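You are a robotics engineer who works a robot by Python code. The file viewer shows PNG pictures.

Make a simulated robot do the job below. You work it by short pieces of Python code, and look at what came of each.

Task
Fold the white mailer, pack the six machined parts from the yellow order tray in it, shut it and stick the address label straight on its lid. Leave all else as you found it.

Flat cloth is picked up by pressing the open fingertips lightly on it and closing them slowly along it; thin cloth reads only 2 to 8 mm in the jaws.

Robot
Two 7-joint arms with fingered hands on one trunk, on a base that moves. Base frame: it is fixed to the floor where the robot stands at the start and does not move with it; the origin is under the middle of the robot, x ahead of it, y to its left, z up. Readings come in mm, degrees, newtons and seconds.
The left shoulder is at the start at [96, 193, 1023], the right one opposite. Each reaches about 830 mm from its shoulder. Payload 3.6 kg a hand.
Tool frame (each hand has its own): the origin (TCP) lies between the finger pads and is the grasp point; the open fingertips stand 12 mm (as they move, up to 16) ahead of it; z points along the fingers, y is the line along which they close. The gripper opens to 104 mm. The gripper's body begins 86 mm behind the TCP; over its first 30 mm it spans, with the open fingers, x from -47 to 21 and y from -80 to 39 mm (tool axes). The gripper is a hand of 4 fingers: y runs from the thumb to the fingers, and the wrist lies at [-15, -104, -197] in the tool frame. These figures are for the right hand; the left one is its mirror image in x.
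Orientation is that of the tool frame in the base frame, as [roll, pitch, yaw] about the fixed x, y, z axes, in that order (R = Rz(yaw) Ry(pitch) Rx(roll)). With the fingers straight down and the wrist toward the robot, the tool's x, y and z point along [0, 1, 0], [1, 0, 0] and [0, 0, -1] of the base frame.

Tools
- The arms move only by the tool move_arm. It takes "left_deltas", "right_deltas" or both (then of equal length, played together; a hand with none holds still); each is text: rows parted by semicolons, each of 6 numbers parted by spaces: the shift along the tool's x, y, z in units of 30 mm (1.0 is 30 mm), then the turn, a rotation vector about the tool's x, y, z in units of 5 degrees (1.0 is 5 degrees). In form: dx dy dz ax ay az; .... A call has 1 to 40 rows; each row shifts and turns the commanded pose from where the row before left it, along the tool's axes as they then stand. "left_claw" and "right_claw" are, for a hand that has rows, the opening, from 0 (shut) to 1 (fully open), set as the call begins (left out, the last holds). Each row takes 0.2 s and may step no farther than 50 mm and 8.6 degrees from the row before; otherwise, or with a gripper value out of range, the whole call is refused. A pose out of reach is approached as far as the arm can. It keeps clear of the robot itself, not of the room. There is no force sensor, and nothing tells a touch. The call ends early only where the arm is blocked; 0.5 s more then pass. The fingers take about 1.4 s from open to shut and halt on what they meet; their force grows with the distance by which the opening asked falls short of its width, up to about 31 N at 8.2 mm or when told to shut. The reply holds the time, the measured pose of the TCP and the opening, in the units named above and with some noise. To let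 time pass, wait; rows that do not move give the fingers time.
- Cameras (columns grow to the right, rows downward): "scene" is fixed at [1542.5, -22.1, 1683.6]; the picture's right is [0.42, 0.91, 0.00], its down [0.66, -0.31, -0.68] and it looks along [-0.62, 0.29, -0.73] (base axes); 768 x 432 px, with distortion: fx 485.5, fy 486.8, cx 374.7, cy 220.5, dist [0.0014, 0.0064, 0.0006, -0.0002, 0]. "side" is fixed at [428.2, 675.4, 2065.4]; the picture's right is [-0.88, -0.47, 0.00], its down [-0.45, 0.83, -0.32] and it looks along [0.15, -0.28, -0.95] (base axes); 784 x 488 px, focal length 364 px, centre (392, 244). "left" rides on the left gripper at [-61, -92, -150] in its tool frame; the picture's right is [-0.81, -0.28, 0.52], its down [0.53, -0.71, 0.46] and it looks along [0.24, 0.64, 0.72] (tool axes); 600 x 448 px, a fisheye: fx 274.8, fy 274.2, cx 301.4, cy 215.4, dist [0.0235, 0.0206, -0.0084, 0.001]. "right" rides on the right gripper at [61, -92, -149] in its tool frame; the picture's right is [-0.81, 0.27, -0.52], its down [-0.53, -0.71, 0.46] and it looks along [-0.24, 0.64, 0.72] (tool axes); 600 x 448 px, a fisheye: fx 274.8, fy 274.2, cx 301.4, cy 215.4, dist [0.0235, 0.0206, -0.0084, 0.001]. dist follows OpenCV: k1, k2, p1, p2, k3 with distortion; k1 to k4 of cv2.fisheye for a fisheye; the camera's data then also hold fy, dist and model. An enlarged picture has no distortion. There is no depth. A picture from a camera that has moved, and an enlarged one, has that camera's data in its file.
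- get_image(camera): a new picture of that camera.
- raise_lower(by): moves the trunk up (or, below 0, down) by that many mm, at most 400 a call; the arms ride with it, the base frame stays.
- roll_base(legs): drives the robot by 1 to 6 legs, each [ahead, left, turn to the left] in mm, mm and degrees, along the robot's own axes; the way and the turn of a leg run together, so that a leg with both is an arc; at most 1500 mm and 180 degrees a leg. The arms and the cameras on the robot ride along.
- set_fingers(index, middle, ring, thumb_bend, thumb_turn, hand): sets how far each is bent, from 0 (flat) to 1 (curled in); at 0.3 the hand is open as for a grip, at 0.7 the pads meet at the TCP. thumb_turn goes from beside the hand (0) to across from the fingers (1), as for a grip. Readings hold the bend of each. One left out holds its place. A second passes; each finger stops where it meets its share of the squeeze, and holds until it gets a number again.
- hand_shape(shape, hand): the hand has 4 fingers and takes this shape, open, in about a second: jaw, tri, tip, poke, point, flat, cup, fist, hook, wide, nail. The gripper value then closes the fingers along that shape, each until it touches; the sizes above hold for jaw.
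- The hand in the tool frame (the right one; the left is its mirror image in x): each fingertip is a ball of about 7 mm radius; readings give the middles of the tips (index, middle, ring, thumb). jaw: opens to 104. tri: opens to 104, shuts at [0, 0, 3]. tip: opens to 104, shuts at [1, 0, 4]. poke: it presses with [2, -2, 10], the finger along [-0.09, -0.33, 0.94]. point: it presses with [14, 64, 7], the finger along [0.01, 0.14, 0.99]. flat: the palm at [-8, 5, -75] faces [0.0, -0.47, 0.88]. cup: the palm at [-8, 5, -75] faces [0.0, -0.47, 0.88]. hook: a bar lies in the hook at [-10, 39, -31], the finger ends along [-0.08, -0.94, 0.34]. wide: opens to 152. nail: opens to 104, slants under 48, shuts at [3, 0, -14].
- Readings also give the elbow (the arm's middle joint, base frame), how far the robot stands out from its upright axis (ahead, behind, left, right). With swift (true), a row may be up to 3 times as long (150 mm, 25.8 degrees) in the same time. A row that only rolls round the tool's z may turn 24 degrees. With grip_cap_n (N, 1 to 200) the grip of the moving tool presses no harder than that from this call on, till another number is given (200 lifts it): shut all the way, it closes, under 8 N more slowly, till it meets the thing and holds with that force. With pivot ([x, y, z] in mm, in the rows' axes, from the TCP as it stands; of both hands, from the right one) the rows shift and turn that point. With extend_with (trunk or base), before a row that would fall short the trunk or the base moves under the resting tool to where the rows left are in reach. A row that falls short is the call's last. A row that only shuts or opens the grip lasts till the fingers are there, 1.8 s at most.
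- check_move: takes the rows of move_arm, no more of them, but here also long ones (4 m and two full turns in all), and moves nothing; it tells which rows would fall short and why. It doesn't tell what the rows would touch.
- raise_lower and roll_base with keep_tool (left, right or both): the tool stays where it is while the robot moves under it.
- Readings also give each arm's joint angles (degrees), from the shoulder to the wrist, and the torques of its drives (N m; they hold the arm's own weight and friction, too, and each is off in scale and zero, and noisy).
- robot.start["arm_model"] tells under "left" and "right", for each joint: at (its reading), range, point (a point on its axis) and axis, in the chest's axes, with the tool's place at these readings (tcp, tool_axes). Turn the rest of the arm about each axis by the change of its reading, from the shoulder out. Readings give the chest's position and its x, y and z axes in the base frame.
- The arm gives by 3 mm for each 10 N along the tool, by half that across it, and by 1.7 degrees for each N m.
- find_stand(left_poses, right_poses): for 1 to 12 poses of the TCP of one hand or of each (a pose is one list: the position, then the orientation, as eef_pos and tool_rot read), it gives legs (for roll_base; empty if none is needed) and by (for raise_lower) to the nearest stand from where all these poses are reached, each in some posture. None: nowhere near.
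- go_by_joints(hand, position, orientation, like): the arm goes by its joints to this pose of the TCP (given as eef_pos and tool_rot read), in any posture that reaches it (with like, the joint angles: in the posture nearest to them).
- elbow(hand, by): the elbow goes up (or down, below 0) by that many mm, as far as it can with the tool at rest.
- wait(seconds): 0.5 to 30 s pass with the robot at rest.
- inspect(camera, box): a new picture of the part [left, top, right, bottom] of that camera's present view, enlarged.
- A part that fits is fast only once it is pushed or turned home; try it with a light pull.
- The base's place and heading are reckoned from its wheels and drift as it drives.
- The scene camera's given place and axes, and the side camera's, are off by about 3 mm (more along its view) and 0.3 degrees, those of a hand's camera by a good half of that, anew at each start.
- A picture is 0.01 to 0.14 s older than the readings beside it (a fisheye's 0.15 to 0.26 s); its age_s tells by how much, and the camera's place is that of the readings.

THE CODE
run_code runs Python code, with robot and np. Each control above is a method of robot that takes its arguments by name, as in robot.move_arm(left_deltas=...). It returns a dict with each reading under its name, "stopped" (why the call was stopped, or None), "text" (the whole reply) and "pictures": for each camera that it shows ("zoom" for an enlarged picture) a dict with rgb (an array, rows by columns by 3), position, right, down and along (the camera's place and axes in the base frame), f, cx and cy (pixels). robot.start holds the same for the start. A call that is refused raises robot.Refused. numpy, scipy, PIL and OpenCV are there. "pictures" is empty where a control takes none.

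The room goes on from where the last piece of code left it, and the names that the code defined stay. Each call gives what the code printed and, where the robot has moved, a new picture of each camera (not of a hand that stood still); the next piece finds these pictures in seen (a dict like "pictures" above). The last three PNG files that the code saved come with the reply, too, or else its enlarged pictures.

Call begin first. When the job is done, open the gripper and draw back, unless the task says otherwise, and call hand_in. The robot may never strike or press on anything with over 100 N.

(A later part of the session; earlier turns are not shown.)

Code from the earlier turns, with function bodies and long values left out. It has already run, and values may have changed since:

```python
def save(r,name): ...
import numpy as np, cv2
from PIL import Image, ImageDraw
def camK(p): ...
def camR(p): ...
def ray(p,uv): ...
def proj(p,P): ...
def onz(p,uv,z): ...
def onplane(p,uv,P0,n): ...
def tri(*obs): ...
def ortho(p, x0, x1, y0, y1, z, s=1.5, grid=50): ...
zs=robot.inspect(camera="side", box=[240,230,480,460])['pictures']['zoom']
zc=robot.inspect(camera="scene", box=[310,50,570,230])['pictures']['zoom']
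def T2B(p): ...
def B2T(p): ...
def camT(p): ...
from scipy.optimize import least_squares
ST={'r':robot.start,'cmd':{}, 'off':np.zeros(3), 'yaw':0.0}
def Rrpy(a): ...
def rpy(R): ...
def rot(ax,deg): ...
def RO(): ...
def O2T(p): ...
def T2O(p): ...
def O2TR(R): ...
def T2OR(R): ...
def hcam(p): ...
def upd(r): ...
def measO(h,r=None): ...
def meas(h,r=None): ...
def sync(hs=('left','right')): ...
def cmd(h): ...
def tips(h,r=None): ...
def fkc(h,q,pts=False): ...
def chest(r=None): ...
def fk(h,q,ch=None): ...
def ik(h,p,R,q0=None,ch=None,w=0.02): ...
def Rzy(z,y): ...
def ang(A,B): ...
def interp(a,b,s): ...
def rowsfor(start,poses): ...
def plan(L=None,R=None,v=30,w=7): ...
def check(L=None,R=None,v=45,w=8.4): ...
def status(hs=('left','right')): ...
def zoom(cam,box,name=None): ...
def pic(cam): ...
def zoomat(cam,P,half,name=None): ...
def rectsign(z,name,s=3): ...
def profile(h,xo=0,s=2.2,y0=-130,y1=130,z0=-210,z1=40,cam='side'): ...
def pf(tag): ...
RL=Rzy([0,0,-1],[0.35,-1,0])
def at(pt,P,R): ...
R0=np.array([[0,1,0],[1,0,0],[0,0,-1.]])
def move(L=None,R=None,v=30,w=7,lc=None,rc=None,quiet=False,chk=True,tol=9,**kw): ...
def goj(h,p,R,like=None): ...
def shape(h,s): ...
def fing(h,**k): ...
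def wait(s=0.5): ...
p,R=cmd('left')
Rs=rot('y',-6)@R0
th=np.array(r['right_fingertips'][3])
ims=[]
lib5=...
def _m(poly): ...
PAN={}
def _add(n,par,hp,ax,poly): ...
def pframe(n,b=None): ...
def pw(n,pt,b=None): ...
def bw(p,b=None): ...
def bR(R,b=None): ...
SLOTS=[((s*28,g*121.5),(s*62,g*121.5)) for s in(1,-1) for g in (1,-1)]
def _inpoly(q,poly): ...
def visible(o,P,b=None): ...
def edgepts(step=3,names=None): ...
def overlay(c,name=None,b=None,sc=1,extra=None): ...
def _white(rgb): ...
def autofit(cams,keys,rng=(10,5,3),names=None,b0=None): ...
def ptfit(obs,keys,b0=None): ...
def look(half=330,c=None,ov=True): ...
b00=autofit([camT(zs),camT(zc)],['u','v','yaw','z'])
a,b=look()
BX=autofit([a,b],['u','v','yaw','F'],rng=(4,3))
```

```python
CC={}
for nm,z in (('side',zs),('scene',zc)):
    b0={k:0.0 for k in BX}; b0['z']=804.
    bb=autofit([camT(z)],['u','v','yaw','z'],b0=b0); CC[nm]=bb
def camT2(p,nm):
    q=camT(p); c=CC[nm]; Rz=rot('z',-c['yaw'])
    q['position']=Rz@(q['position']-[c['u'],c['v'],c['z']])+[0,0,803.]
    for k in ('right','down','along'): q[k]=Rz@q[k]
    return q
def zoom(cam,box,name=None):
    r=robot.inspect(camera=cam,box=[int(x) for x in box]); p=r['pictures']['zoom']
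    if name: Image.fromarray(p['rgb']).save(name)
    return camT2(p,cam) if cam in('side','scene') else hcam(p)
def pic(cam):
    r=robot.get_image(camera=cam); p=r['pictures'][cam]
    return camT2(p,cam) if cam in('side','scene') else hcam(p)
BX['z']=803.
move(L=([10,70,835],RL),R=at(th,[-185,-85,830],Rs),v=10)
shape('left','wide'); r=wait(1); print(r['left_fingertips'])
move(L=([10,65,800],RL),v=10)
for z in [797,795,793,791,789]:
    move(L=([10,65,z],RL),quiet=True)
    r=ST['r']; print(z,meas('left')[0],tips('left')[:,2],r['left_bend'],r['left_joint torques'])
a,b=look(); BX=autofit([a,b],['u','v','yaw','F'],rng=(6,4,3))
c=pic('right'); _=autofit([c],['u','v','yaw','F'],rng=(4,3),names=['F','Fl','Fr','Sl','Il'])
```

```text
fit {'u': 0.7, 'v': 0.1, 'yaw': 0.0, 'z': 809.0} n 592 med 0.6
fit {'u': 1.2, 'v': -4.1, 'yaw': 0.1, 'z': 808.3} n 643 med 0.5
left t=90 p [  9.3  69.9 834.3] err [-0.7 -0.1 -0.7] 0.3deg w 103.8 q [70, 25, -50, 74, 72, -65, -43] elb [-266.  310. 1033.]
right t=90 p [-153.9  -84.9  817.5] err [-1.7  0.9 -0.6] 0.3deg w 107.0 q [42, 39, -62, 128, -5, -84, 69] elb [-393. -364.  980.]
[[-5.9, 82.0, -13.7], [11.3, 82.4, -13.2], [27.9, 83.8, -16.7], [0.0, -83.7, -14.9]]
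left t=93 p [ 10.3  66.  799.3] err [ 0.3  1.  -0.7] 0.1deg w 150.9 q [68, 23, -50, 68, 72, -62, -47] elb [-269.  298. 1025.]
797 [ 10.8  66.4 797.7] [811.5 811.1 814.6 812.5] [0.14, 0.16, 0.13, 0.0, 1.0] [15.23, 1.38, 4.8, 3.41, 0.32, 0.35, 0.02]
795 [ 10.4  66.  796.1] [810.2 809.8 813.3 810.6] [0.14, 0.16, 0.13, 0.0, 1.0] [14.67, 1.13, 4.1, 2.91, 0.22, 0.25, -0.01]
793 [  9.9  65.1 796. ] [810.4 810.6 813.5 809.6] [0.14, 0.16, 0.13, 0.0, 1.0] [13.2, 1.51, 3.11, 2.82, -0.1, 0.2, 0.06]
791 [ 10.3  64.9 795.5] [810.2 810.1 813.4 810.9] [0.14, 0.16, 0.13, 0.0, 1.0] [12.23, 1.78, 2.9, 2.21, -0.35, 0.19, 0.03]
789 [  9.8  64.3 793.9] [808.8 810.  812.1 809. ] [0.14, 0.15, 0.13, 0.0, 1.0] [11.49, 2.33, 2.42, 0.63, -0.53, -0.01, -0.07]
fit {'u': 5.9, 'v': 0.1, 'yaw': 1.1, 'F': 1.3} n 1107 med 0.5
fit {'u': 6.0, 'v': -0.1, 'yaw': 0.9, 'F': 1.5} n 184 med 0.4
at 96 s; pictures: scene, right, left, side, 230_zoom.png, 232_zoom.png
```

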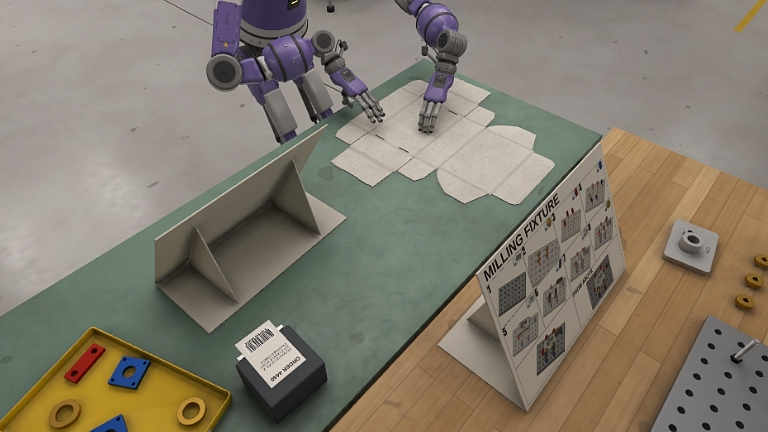

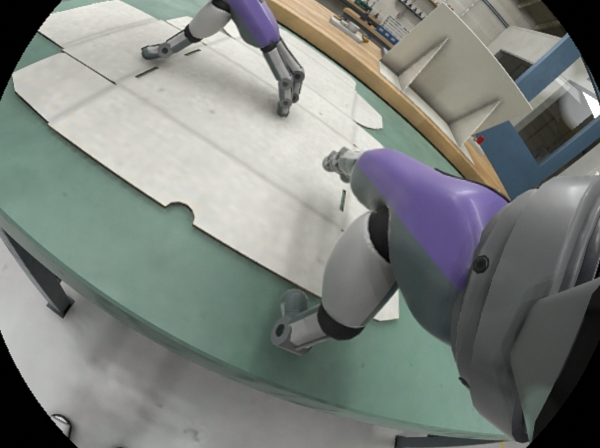

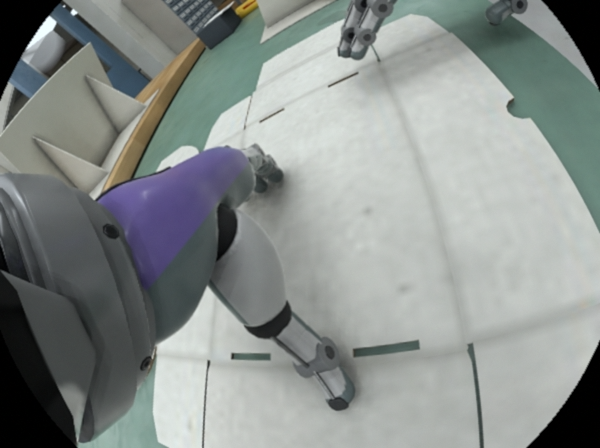

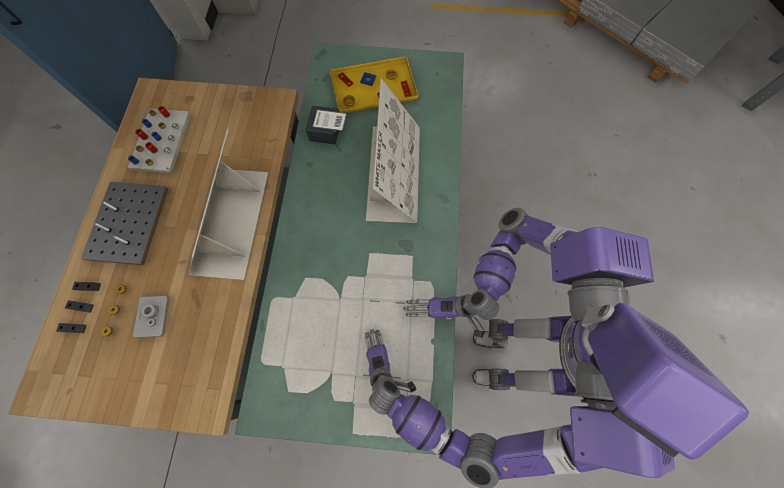

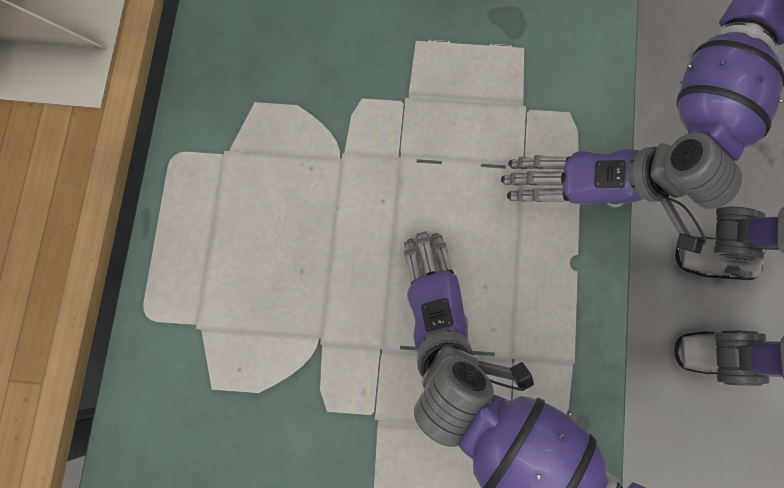

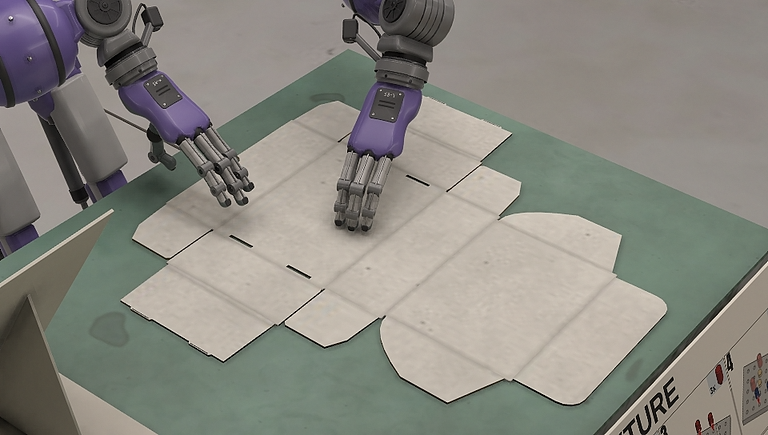

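```python
move(L=([10,65,786],RL),quiet=True)
def arcF(th_deg,r,off=0,v=-85):
    # point at radius r along the wall, off = distance on the inner (top) side
    a=np.radians(th_deg); return bw([-84.2-r*np.cos(a)+off*np.sin(a),v,802+r*np.sin(a)+off*np.cos(a)])
move(R=at(th,bw([-182,-85,815]),Rs),v=10,quiet=True)
move(R=at(th,bw([-178,-85,806.5]),Rs),v=4,quiet=True)
move(R=at(th,bw([-166.5,-85,806.5]),Rs),v=2,quiet=True)
ims=[]
for t in [0,5,10,16,22]:
    move(R=at(th,arcF(t,82.5,4.5),Rs),v=2,quiet=True)
    r=ST['r']; print(t,arcF(t,82.5,4.5),tips('right')[3],r['right_fingertips'][3],r['right_joint torques'])
    if t>0:
        z=zoomat('scene',[-150,-100,820],55); ims.append(cv2.resize(z['rgb'],None,fx=.6,fy=.6))
Image.fromarray(np.vstack([np.hstack(ims[:2]),np.hstack(ims[2:4])])).save('a.png')
zoomat('right',[-150,-70,830],60,'b.png');
```

```text
0 [-159.1  -88.1  806.5] [-163.2  -87.5  807.5] [0.8, -31.8, -13.7] [9.13, 4.98, 5.58, 1.51, -1.0, 0.42, 0.12]
5 [-158.4  -88.1  813.7] [-161.4  -87.2  811.1] [0.8, -31.8, -13.7] [11.01, 4.08, 7.15, 3.45, -1.18, 0.71, 0.17]
10 [-157.1  -88.1  820.8] [-159.6  -88.   817.1] [0.8, -31.8, -13.7] [10.72, 4.02, 7.3, 3.49, -1.15, 0.66, 0.15]
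16 [-154.7  -88.1  829.1] [-153.6  -88.6  827.8] [0.9, -30.4, -15.6] [9.91, 3.83, 5.8, 3.68, -0.53, 0.26, 0.06]
22 [-151.4  -88.   837.1] [-151.5  -87.9  837.1] [0.9, -30.4, -15.6] [9.58, 3.05, 5.25, 3.19, -0.66, 0.38, 0.11]
at 106 s; pictures: scene, right, side, a.png, b.png
```

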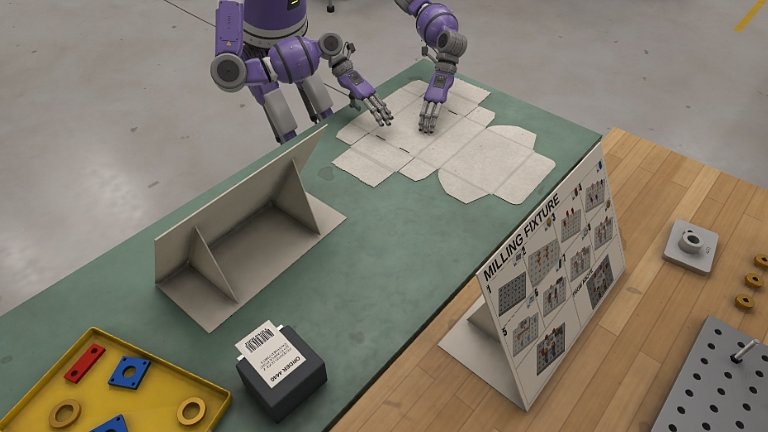

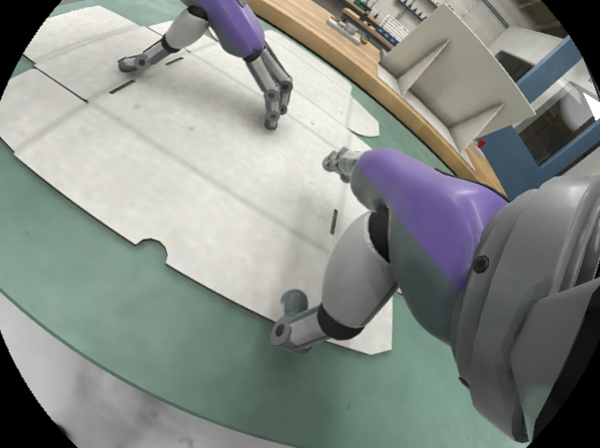

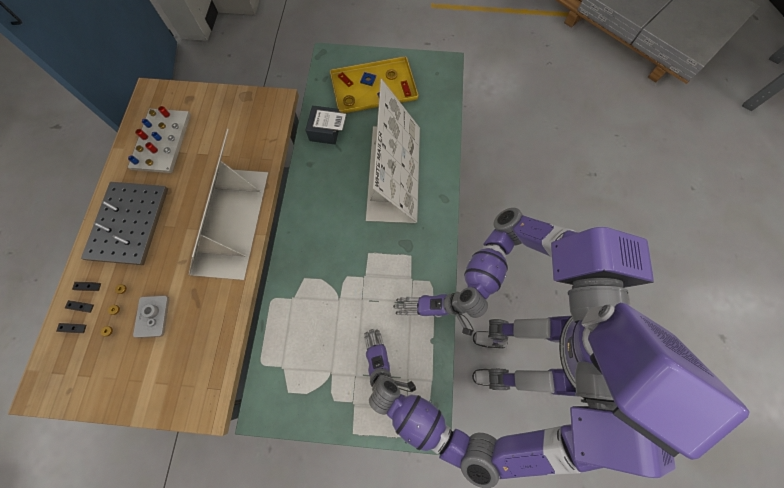

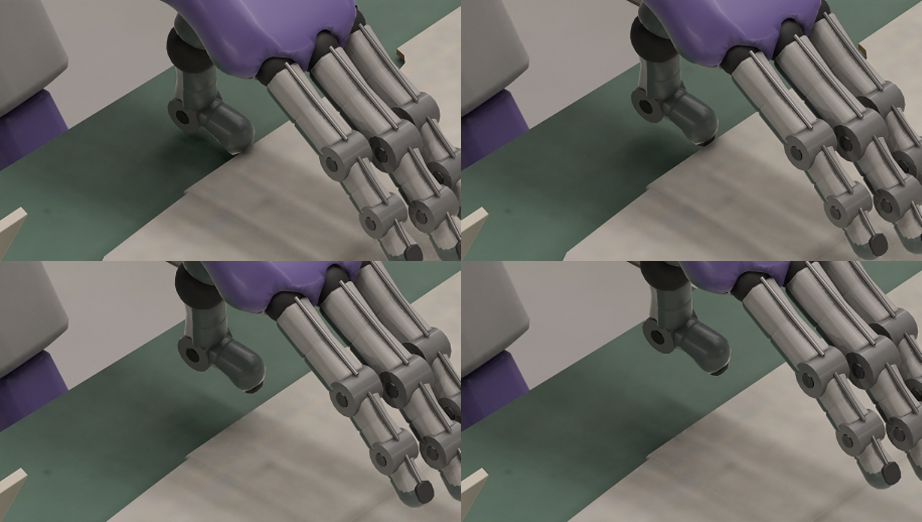

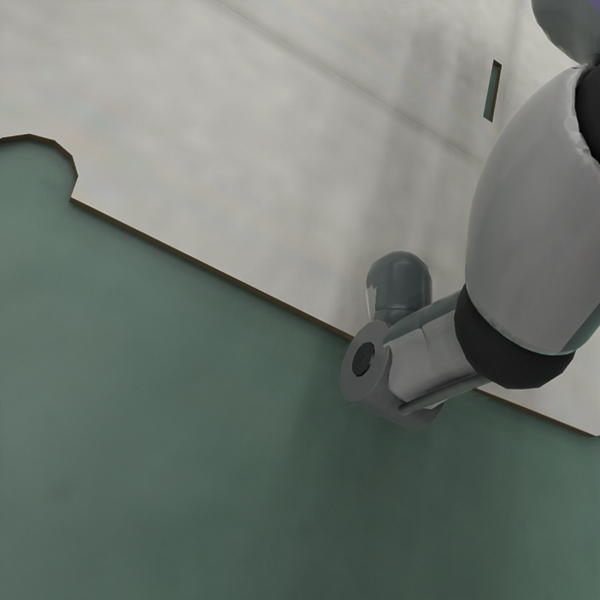

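```python
move(R=at(th,[-240,-130,880],Rs),v=20,quiet=True)
a,b=look(); BX=autofit([a,b],['u','v','yaw','F'],rng=(8,4,3))
move(L=([10,65,790],RL),quiet=True)
p,R=cmd('left')
move(L=(p+[-50,0,0],R),v=6)
a,b=look(); BX['u']-=50; BX=autofit([a,b],['u','v','yaw'],rng=(20,10,4,3))
overlay(a,'a.png');
```

```text
right hand would fall short: row 6 (row 6: joint 4 at its end (1 is at the shoulder); short by 8.0 mm and 0.0 degrees; the last pose is in reach with the trunk moved by 50.0 mm; with extend_with the robot looks for a place from which the rows are in reach)

Traceback (most recent call last):
  File "code25", line 2, in <module>
    move(R=at(th,[-240,-130,880],Rs),v=20,quiet=True)
    ~~~~^^^^^^^^^^^^^^^^^^^^^^^^^^^^^^^^^^^^^^^^^^^^^
RuntimeError: not in reach
at 106 s; pictures: scene, side
```

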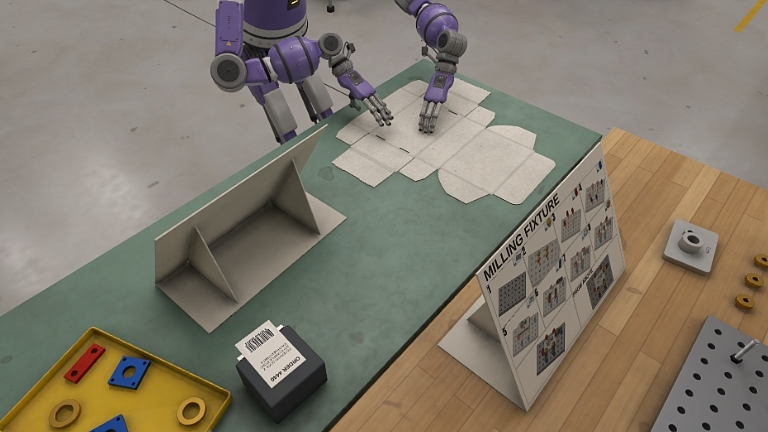

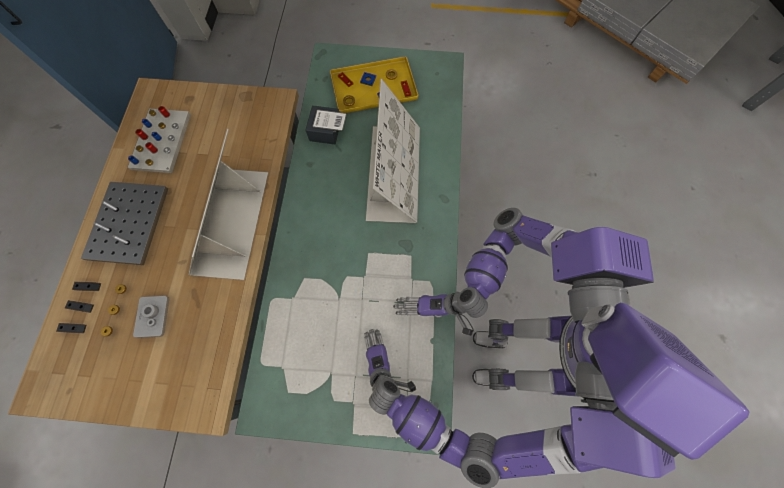

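```python
move(R=at(th,[-195,-110,860],Rs),v=20,quiet=True)
a,b=look(); BX=autofit([a,b],['u','v','yaw','F'],rng=(8,4,3))
move(L=([10,65,790],RL),quiet=True)
p,R=cmd('left')
move(L=(p+[-50,0,0],R),v=6)
a,b=look(); BX['u']-=50; BX=autofit([a,b],['u','v','yaw'],rng=(20,10,4,3))
overlay(a,'a.png');
```

```text
fit {'u': 7.8, 'v': 0.0, 'yaw': 1.6, 'F': 0.9} n 1128 med 0.5
left t=110 p [-36.2  63.6 795.2] err [ 3.8 -1.4  5.2] 1.0deg w 151.6 q [61, 29, -50, 82, 68, -60, -40] elb [-301.  328. 1007.]
fit {'u': -62.4, 'v': 1.6, 'yaw': -0.1} n 450 med 1.0
at 110 s; pictures: scene, right, left, side, a.png
```

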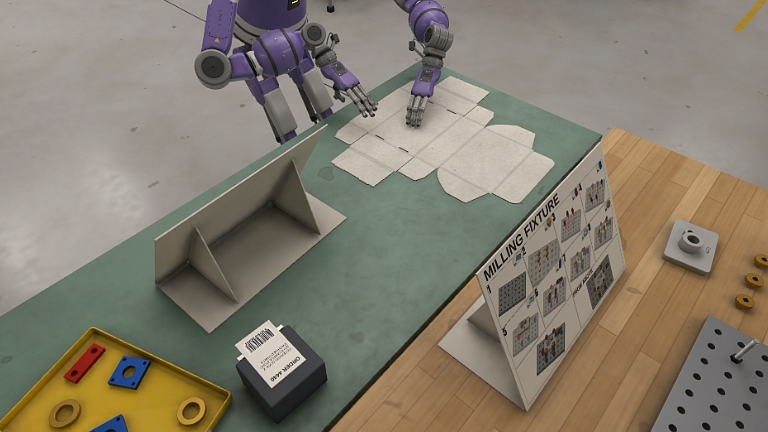

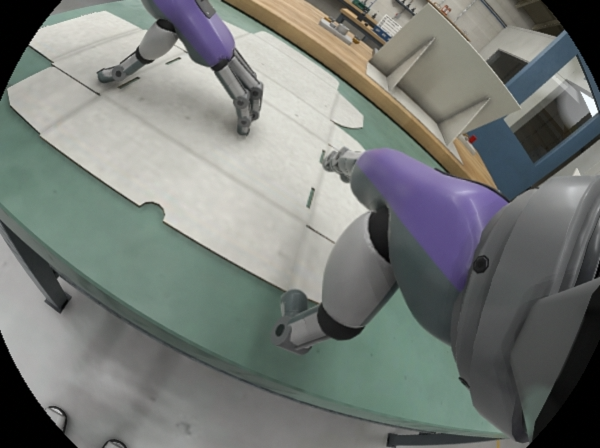

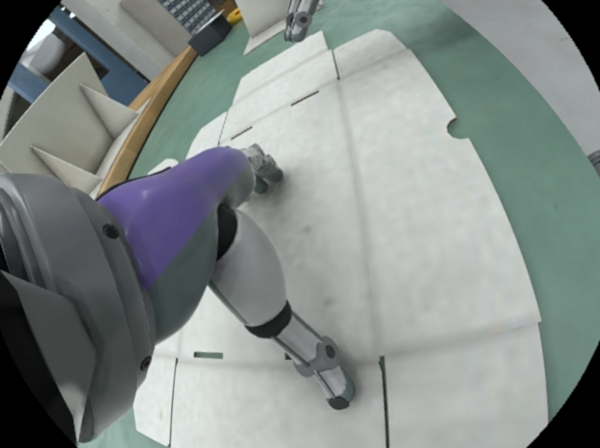

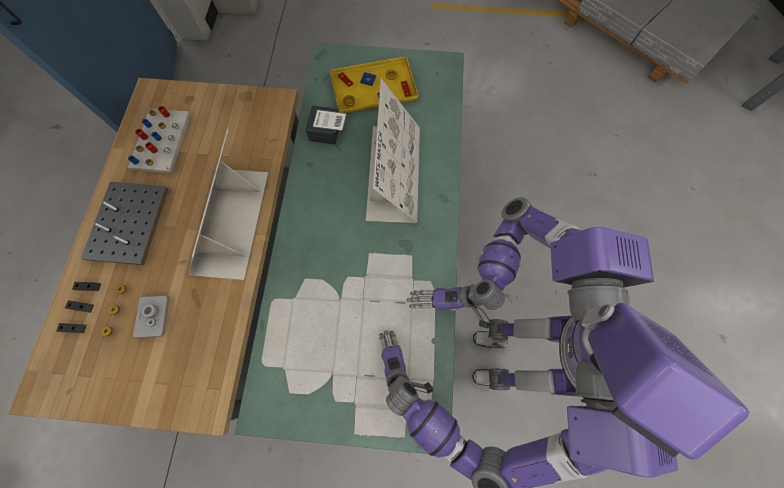

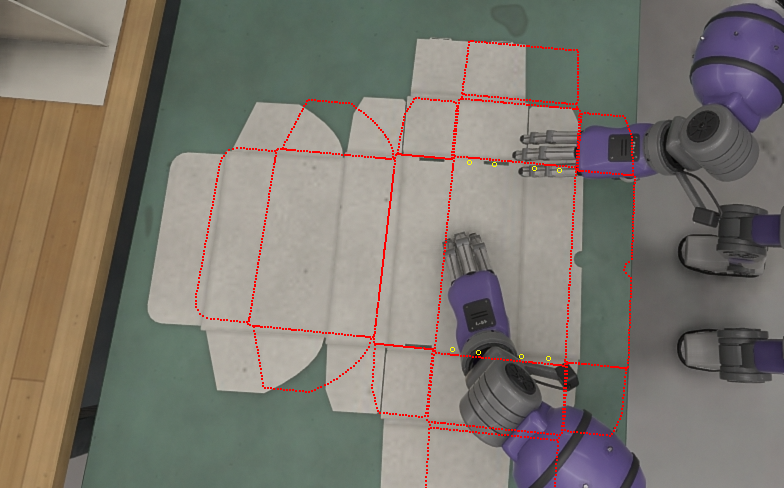

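```python
BX.update(u=5,v=0,yaw=1.5)
p,R=cmd('left'); move(L=(p+[0,0,70],R),v=15,quiet=True)
a,b=look(); BX=autofit([a,b],['u','v','yaw'],rng=(10,4,3))
shape('left','nail'); shape('right','nail')
Rp=rot('y',7)@R0
ixr=np.array([0.2,30.6,-13.8]); ixl=ixr*[-1,1,1]
move(L=at(ixl,bw([105,255,860]),Rp),R=at(ixr,bw([105,-255,860]),Rp),lc=0.45,rc=0.45)
r=wait(1); print(r['left_fingertips'],r['right_fingertips'])
```

```text
fit {'u': 3.9, 'v': 0.1, 'yaw': 1.8} n 1122 med 0.5
left t=116 p [ 68.9 255.7 850.4] err [ 0.1 -2.8  0.4] 0.2deg w 47.1 q [68, 34, -40, 75, 38, -69, 23] elb [-287.  354. 1043.]
right t=116 p [  84.3 -251.   845.2] err [-0.6  0.7 -4.8] 0.3deg w 46.7 q [74, 36, -49, 69, 44, -64, 25] elb [-271. -351. 1064.]
[[-1.0, 30.4, -13.7], [9.0, -4.0, -47.7], [25.1, -7.4, -56.7], [-1.2, -30.8, -14.0]] [[1.6, 29.8, -14.1], [-9.3, -4.2, -47.7], [-25.7, -6.7, -54.8], [0.8, -31.6, -14.1]]
at 117 s; pictures: scene, right, left, side, 284_zoom.png, 286_zoom.png
```

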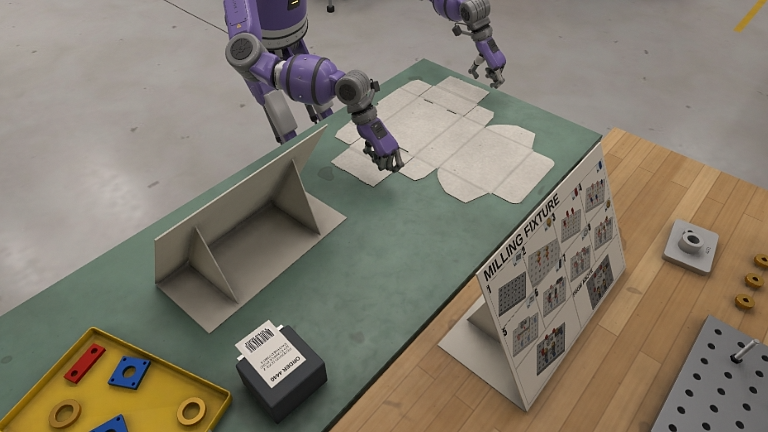

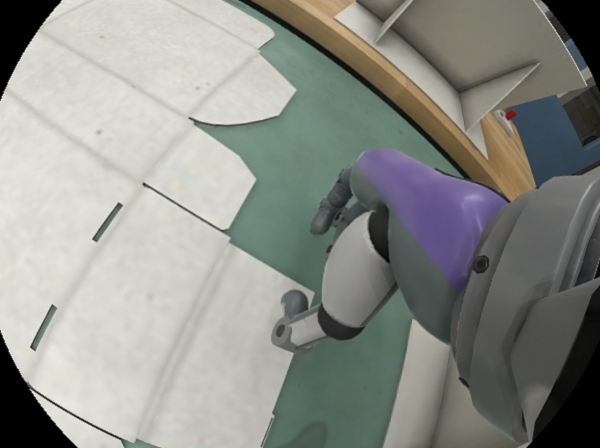

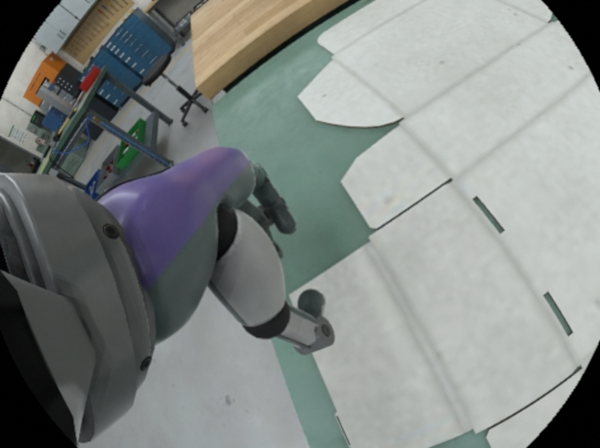

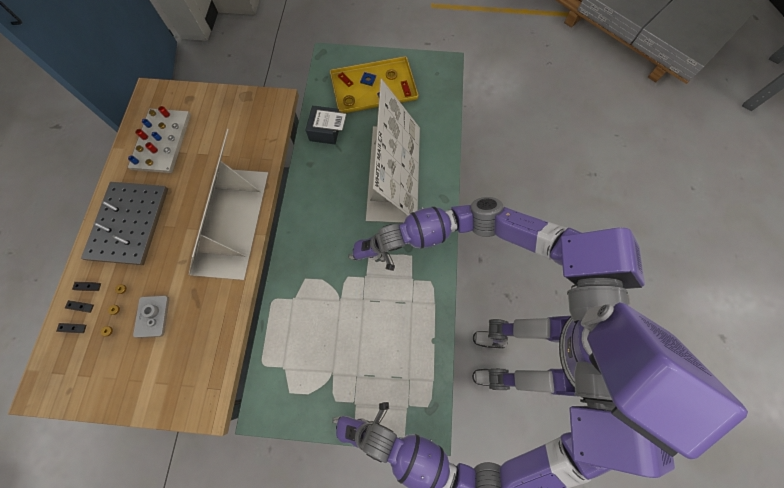

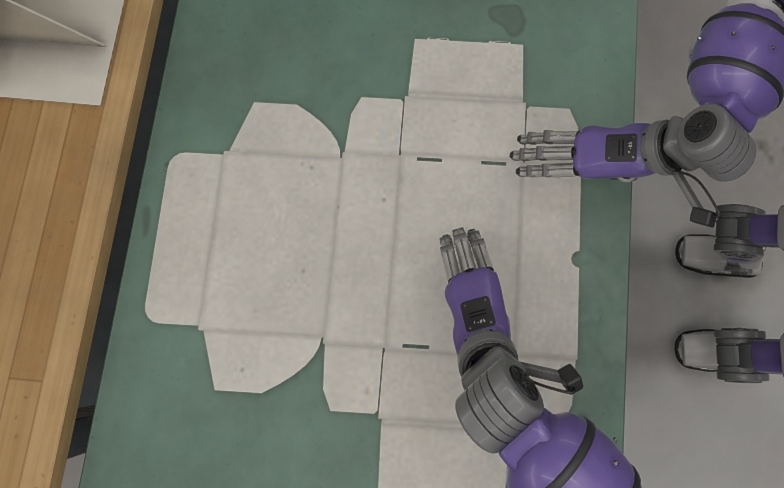

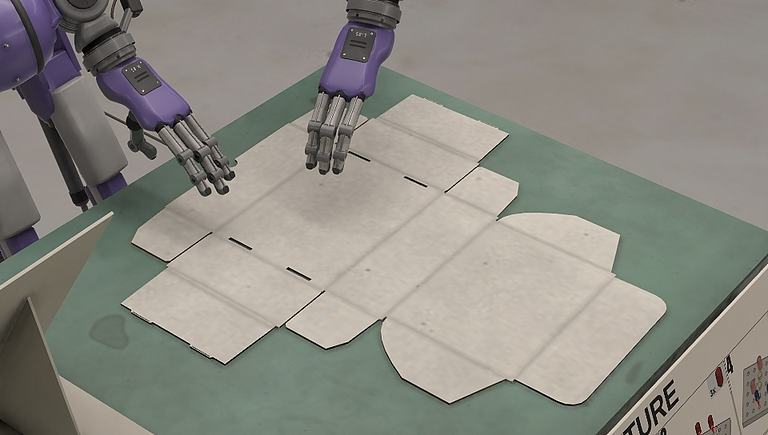

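```python
def tiny(): Image.new('RGB',(8,8)).save('t.png')
move(L=at(ixl,bw([102,255,816]),Rp),R=at(ixr,bw([102,-255,816]),Rp),v=12)
for z in [810,808,807]:
    move(L=at(ixl,bw([102,255,z]),Rp),R=at(ixr,bw([102,-255,z]),Rp),v=3,quiet=True)
    r=ST['r']; print(z,tips('left')[0],r['left_joint torques'],tips('right')[0],r['right_joint torques'])
move(L=at(ixl,[40,255,807.5],Rp),R=at(ixr,[40,-255,807.5],Rp),v=5)
print(tips('left')[0],tips('right')[0])
a,b=look(); BX.update(u=-45,yaw=0); BX=autofit([a,b],['u','v','yaw'],rng=(15,8,4,3))
overlay(a,'a.png');
```

```text
left t=119 p [ 65.8 257.2 805.7] err [ 0.1 -1.1 -0.3] 0.2deg w 47.1 q [65, 32, -40, 70, 37, -63, 21] elb [-295.  346. 1029.]
right t=119 p [  81.5 -251.6  802.6] err [-0.4  0.2 -3.4] 0.3deg w 46.7 q [72, 34, -52, 64, 43, -57, 24] elb [-275. -343. 1054.]
810 [ 97.9 256.4 808.7] [15.58, 3.75, 5.04, 3.3, -0.26, 0.55, -0.03] [ 112.7 -251.   807.8] [16.48, 5.7, 6.1, 2.43, -0.09, 0.53, 0.12]
808 [ 99.2 257.7 807.8] [15.33, 4.19, 5.01, 3.28, -0.26, 0.48, 0.03] [ 113.5 -249.3  807.6] [15.06, 5.23, 5.2, 2.13, 0.0, 0.31, 0.11]
807 [ 98.9 257.6 807.4] [14.75, 4.82, 4.42, 3.29, -0.23, 0.39, 0.06] [ 113.5 -249.4  807.8] [14.82, 5.05, 4.96, 2.12, 0.0, 0.34, 0.12]
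left t=124 p [  9.3 255.9 797.9] err [1.4 0.7 0.4] 0.1deg w 47.8 q [56, 40, -40, 86, 35, -65, 30] elb [-338.  379. 1021.]
right t=124 p [   7.8 -254.3  797.5] err [-0.2  0.9 -0. ] 0.3deg w 47.0 q [60, 45, -50, 87, 39, -60, 35] elb [-331. -391. 1041.]
[ 41.2 254.8 807.8] [  40.1 -252.5  807.6]
fit {'u': -44.4, 'v': 0.4, 'yaw': 0.2} n 1152 med 0.5
at 124 s; pictures: scene, right, left, side, a.png
```

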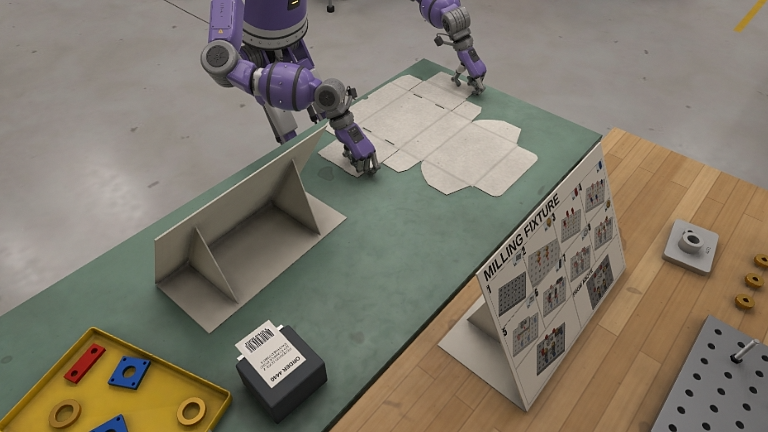

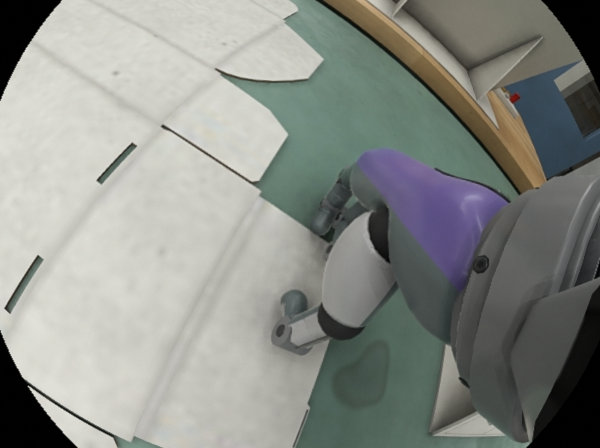

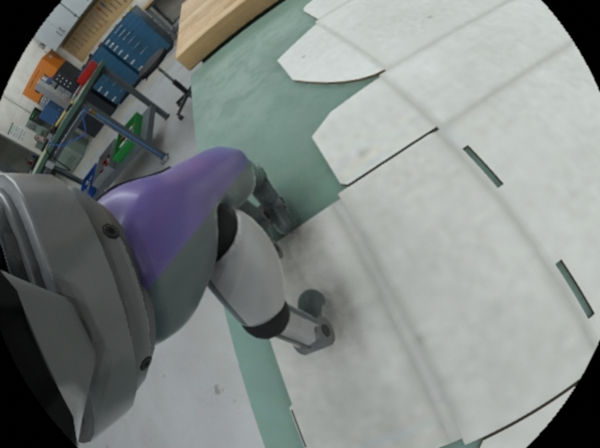

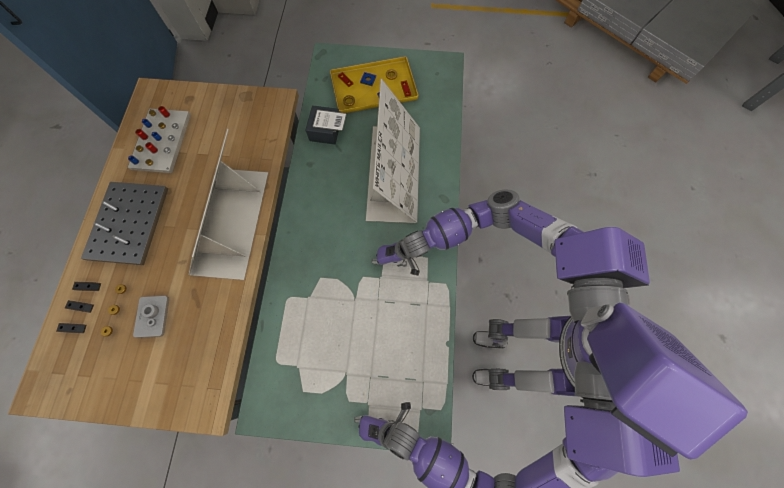

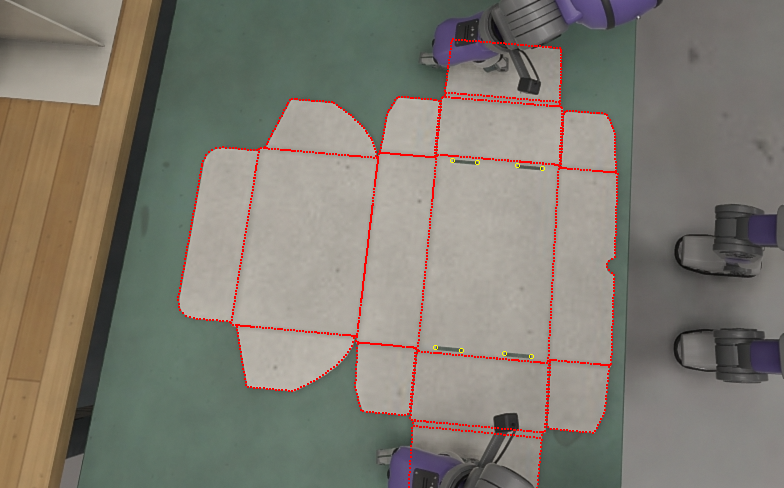

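```python
move(L=at(ixl,[-14,255,807.5],Rp),R=at(ixr,[-14,-255,807.5],Rp),v=5)
move(L=[at(ixl,[-2,255,809],Rp),at(ixl,[0,255,870],Rp)],R=[at(ixr,[-2,-255,809],Rp),at(ixr,[0,-255,870],Rp)],v=12)
a,b=look(); BX.update(u=-98); BX=autofit([a,b],['u','v','yaw'],rng=(10,4,3))
print(ST['r']['chest position'],ST['r']['trunk travel left (down, up)'], chest()[0])
for R_,P in ((Rs,[-255,-60,785]),(rot('y',-25)@R0,[-255,-60,785]),(Rs,[-182,-60,872])):
    print(ik('right',*at(th,P,R_)))
tiny()
```

```text
left t=127 p [-45.7 255.9 798.1] err [0.4 0.7 0.6] 0.2deg w 47.8 q [47, 46, -38, 100, 33, -66, 36] elb [-381.  409. 1020.]
right t=127 p [ -44.8 -255.3  797.2] err [ 1.2 -0.1 -0.3] 0.3deg w 46.3 q [53, 52, -49, 100, 36, -61, 43] elb [-369. -422. 1053.]
left t=129 p [-32.9 255.8 859.6] err [-0.8  0.6 -0.4] 0.1deg w 47.7 q [52, 47, -36, 104, 38, -75, 35] elb [-361.  415. 1040.]
right t=129 p [ -33.4 -256.4  855.8] err [-1.4 -1.2 -4.2] 0.4deg w 47.4 q [59, 54, -47, 104, 42, -69, 41] elb [-355. -430. 1070.]
fit {'u': -97.9, 'v': -0.1, 'yaw': 0.2} n 1082 med 0.5
[27.3, 401.7, 1227.7] [-449.0, 87.0] [-507.9    3.  1227.7]
(array([ 29.6,  35.2, -65.9, 127.5, -21.1, -82.7,  72.1]), 0.01787887775054678)
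(array([ 25.8,  36.9, -74.2, 124. , -49.7, -78. ,  85. ]), 0.024052371802986208)
(array([ 46.5,  33.5, -60.6, 131.7,  -2.4, -93.6,  65.9]), 0.014145861910509788)
at 129 s; pictures: scene, right, left, side, t.png
```

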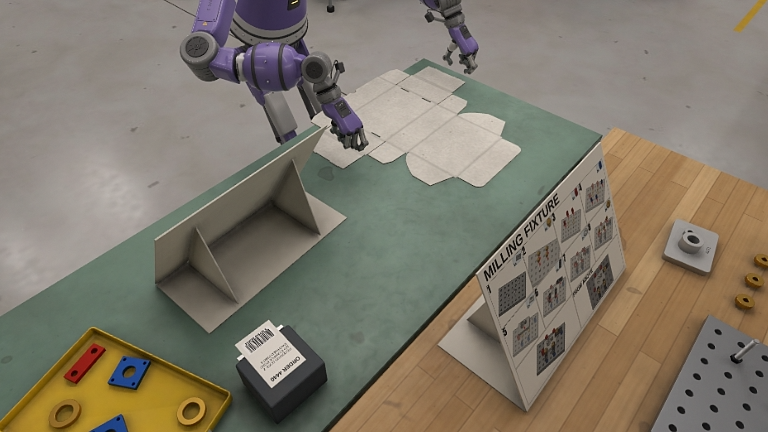

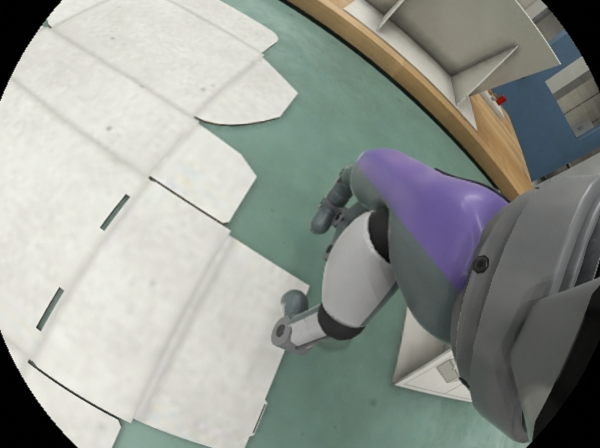

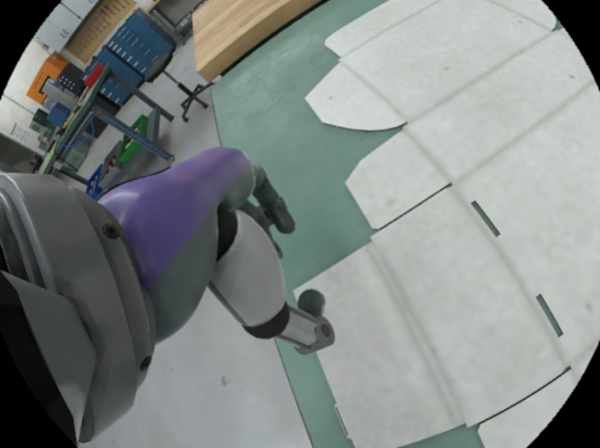

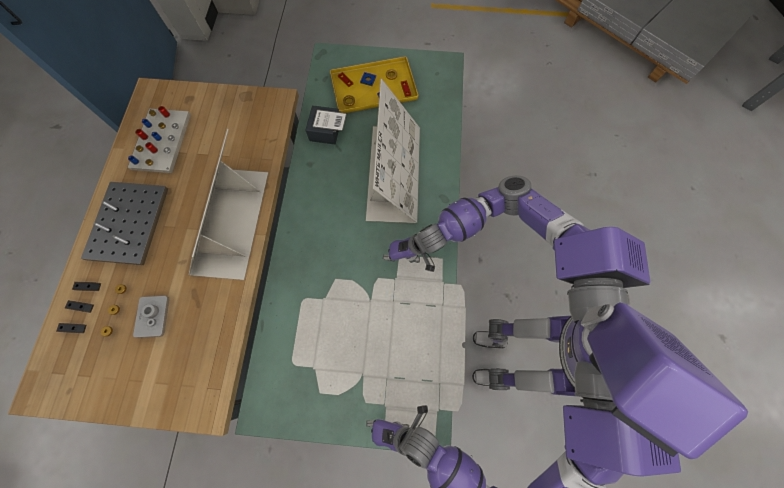

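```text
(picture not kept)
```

```python
shape('left','wide'); fing('right',index=0.05,middle=0.05,ring=0.05); r=wait(1.5)
th=np.array(r['right_fingertips'][3]); print(r['right_fingertips'])
Rs2=rot('y',-25)@R0
move(L=[([-58,70,850],RL),([-58,70,802],RL)],R=[at(th,[-200,-120,850],Rs2),at(th,[-285,-75,830],Rs2)],v=25)
move(L=([-58,70,789],RL),R=at(th,[-285,-75,786],Rs2),v=8)
move(R=at(th,[-253,-75,786],Rs2),v=8)
def wallpt(n,ang_,pt,off,b=None):
    bb=dict(b or BX); bb[n]=ang_; return pw(n,list(pt)+[off-1],bb)
move(R=[at(th,wallpt('F',t,(-155,-75),-8),Rs2) for t in (0,10,20,30)],v=5)
a,b=look(220,[-130,0,830]); BX['F']=30; BX=autofit([a,b],['u','v','yaw','F'],rng=(10,4,3))
overlay(b,'a.png');
```

```text
[[10.7, 88.0, -15.9], [-11.6, 72.9, -5.8], [-28.6, 61.6, -10.5], [0.8, -31.6, -14.1]]
left t=136 p [-57.9  69.3 800.7] err [ 0.1 -0.7 -1.3] 0.2deg w 151.8 q [60, 33, -52, 89, 68, -60, -36] elb [-313.  344. 1013.]
right t=136 p [-251.4  -76.9  828.1] err [-1.  -1.1 -2.5] 0.4deg w 107.1 q [16, 40, -68, 135, -54, -79, 78] elb [-512. -367.  963.]
left t=138 p [-55.8  69.3 794.2] err [ 2.2 -0.7  5.2] 0.9deg w 151.8 q [60, 32, -52, 87, 69, -58, -37] elb [-315.  342. 1013.]
right t=138 p [-252.3  -77.   784.6] err [-1.9 -1.2 -2. ] 0.4deg w 107.1 q [16, 39, -69, 126, -56, -75, 85] elb [-511. -366.  963.]
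right t=139 p [-221.1  -75.1  785.2] err [-2.7  0.7 -1.4] 0.3deg w 107.1 q [19, 38, -66, 125, -51, -73, 83] elb [-493. -360.  957.]
right t=142 p [-214.4  -78.9  828.6] err [-1.4 -2.3 -2.6] 0.4deg w 108.3 q [21, 39, -65, 133, -46, -77, 76] elb [-487. -365.  961.]
fit {'u': -96.8, 'v': -0.3, 'yaw': 0.6, 'F': 19.9} n 547 med 0.8
at 142 s; pictures: scene, right, left, side, a.png
```

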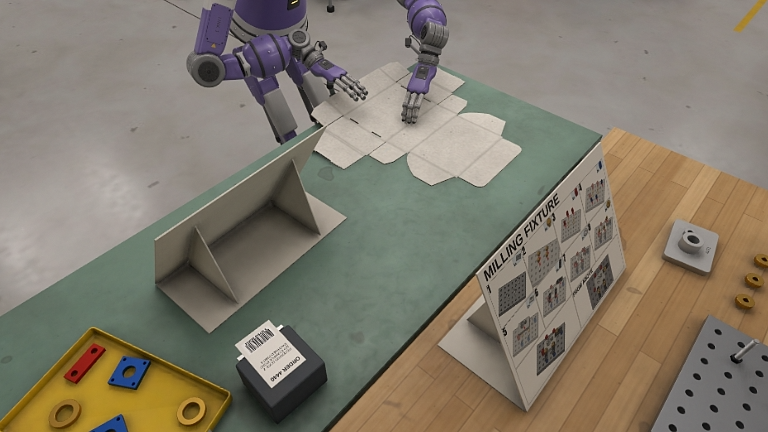

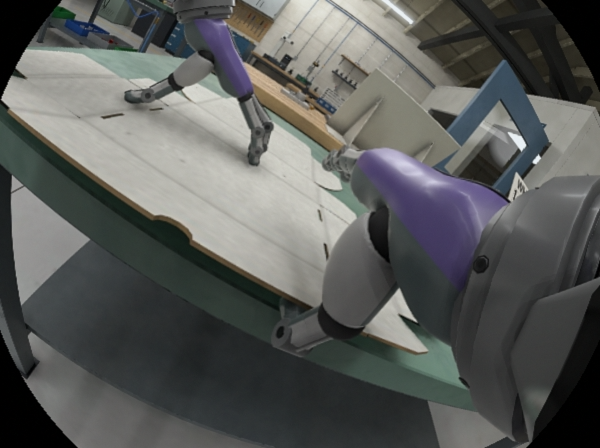

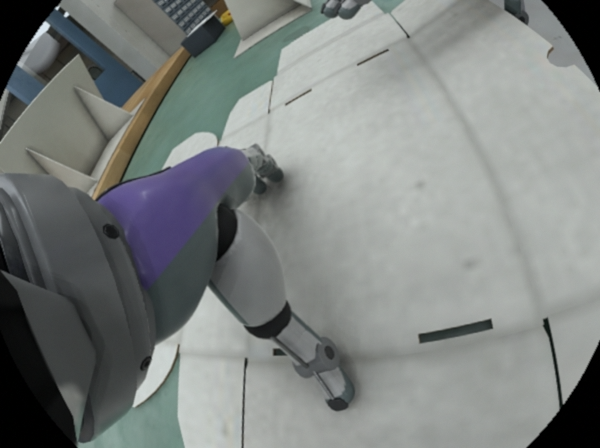

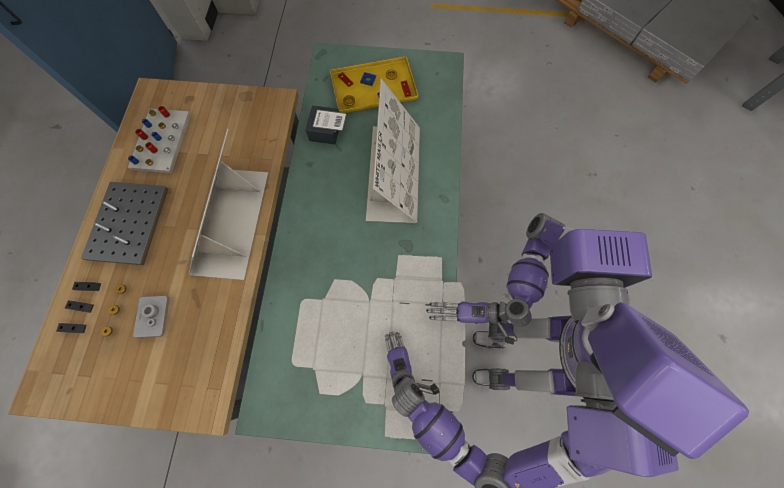

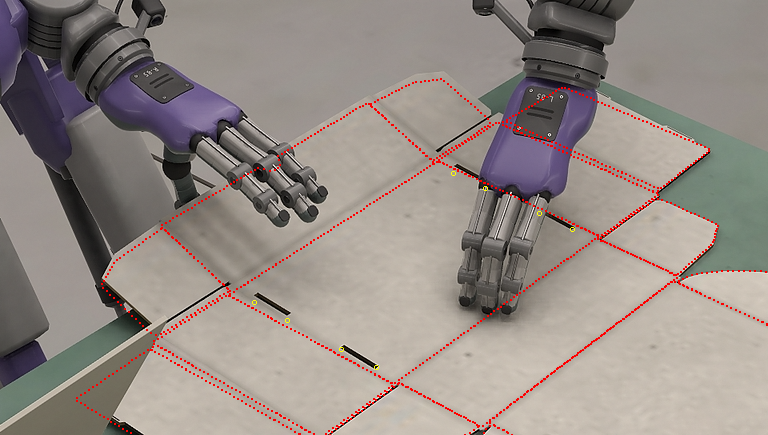

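```python
LOG=[]
def upd(r):
    ST['r']=r; LOG.append({k:v for k,v in r.items() if k not in('pictures','text')})
    if r.get('stopped'): print('STOPPED:',r['stopped'])
    return r
def tq(h): return np.array(ST['r'][h+'_joint torques'])
print(tq('right'),tq('left'))
b2=dict(BX); b2.update(ry=4,z=809,F=15); b2=autofit([a,b,pic('right')],['u','v','yaw','F','ry','z','B','Sl','Sr'],rng=(8,4,3),b0=b2,names=['F','Fl','Fr','Sl','Sr','Il','Ir','Bl','Br'])
for t in (20,10,0,-6):
    move(R=at(th,wallpt('F',t,(-155,-75),-8),Rs2),v=5,quiet=True); print(t,np.round(tq('right'),2).tolist())
BX['F']=2
a,b=look(260,[-130,0,830]); BX=autofit([a,b,pic('right')],['u','v','yaw','F'],rng=(6,4,3))
RL2=Rzy([0,0,-1],[0.1,-1,0])
move(L=[([-58,70,815],RL),([-125,35,815],RL2),([-125,35,800],RL2)],v=20)
move(L=([-125,35,786],RL2),v=5); print(tips('left'))
tiny()
```

```text
[ 5.3  3.7  3.3  5.5 -1.3  0.6  0.1] [ 8.5  3.8  1.9  0.4 -0.6 -0.4 -0.1]
fit {'u': -96.0, 'v': -0.9, 'yaw': 0.7, 'F': 13.3, 'ry': 3.6, 'z': 807.8, 'B': 5.6, 'Sl': 0.6, 'Sr': 4.0} n 725 med 0.7
20 [3.2, 3.84, 2.05, 4.81, -1.04, 0.37, 0.11]
10 [3.25, 3.92, 1.99, 4.97, -0.85, 0.36, 0.11]
0 [2.37, 3.97, 1.55, 4.29, -0.77, 0.19, 0.14]
-6 [3.4, 3.43, 1.71, 4.28, -0.8, 0.22, 0.11]
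fit {'u': -96.5, 'v': -0.7, 'yaw': 0.7, 'F': -2.0} n 1232 med 0.8
left t=147 p [-123.5   33.6  801. ] err [ 1.5 -1.4  1. ] 0.2deg w 151.8 q [58, 33, -55, 98, 69, -63, -40] elb [-323.  344. 1003.]
left t=148 p [-122.2   34.7  794.3] err [ 2.8 -0.3  8.3] 1.0deg w 151.8 q [57, 33, -55, 97, 69, -62, -41] elb [-326.  346. 1000.]
[[-119.4  -48.4  809.9]
 [-102.8  -47.2  811.4]
 [ -85.3  -45.2  812.6]
 [-130.5  118.6  809.3]]
at 148 s; pictures: scene, right, left, side, t.png
```

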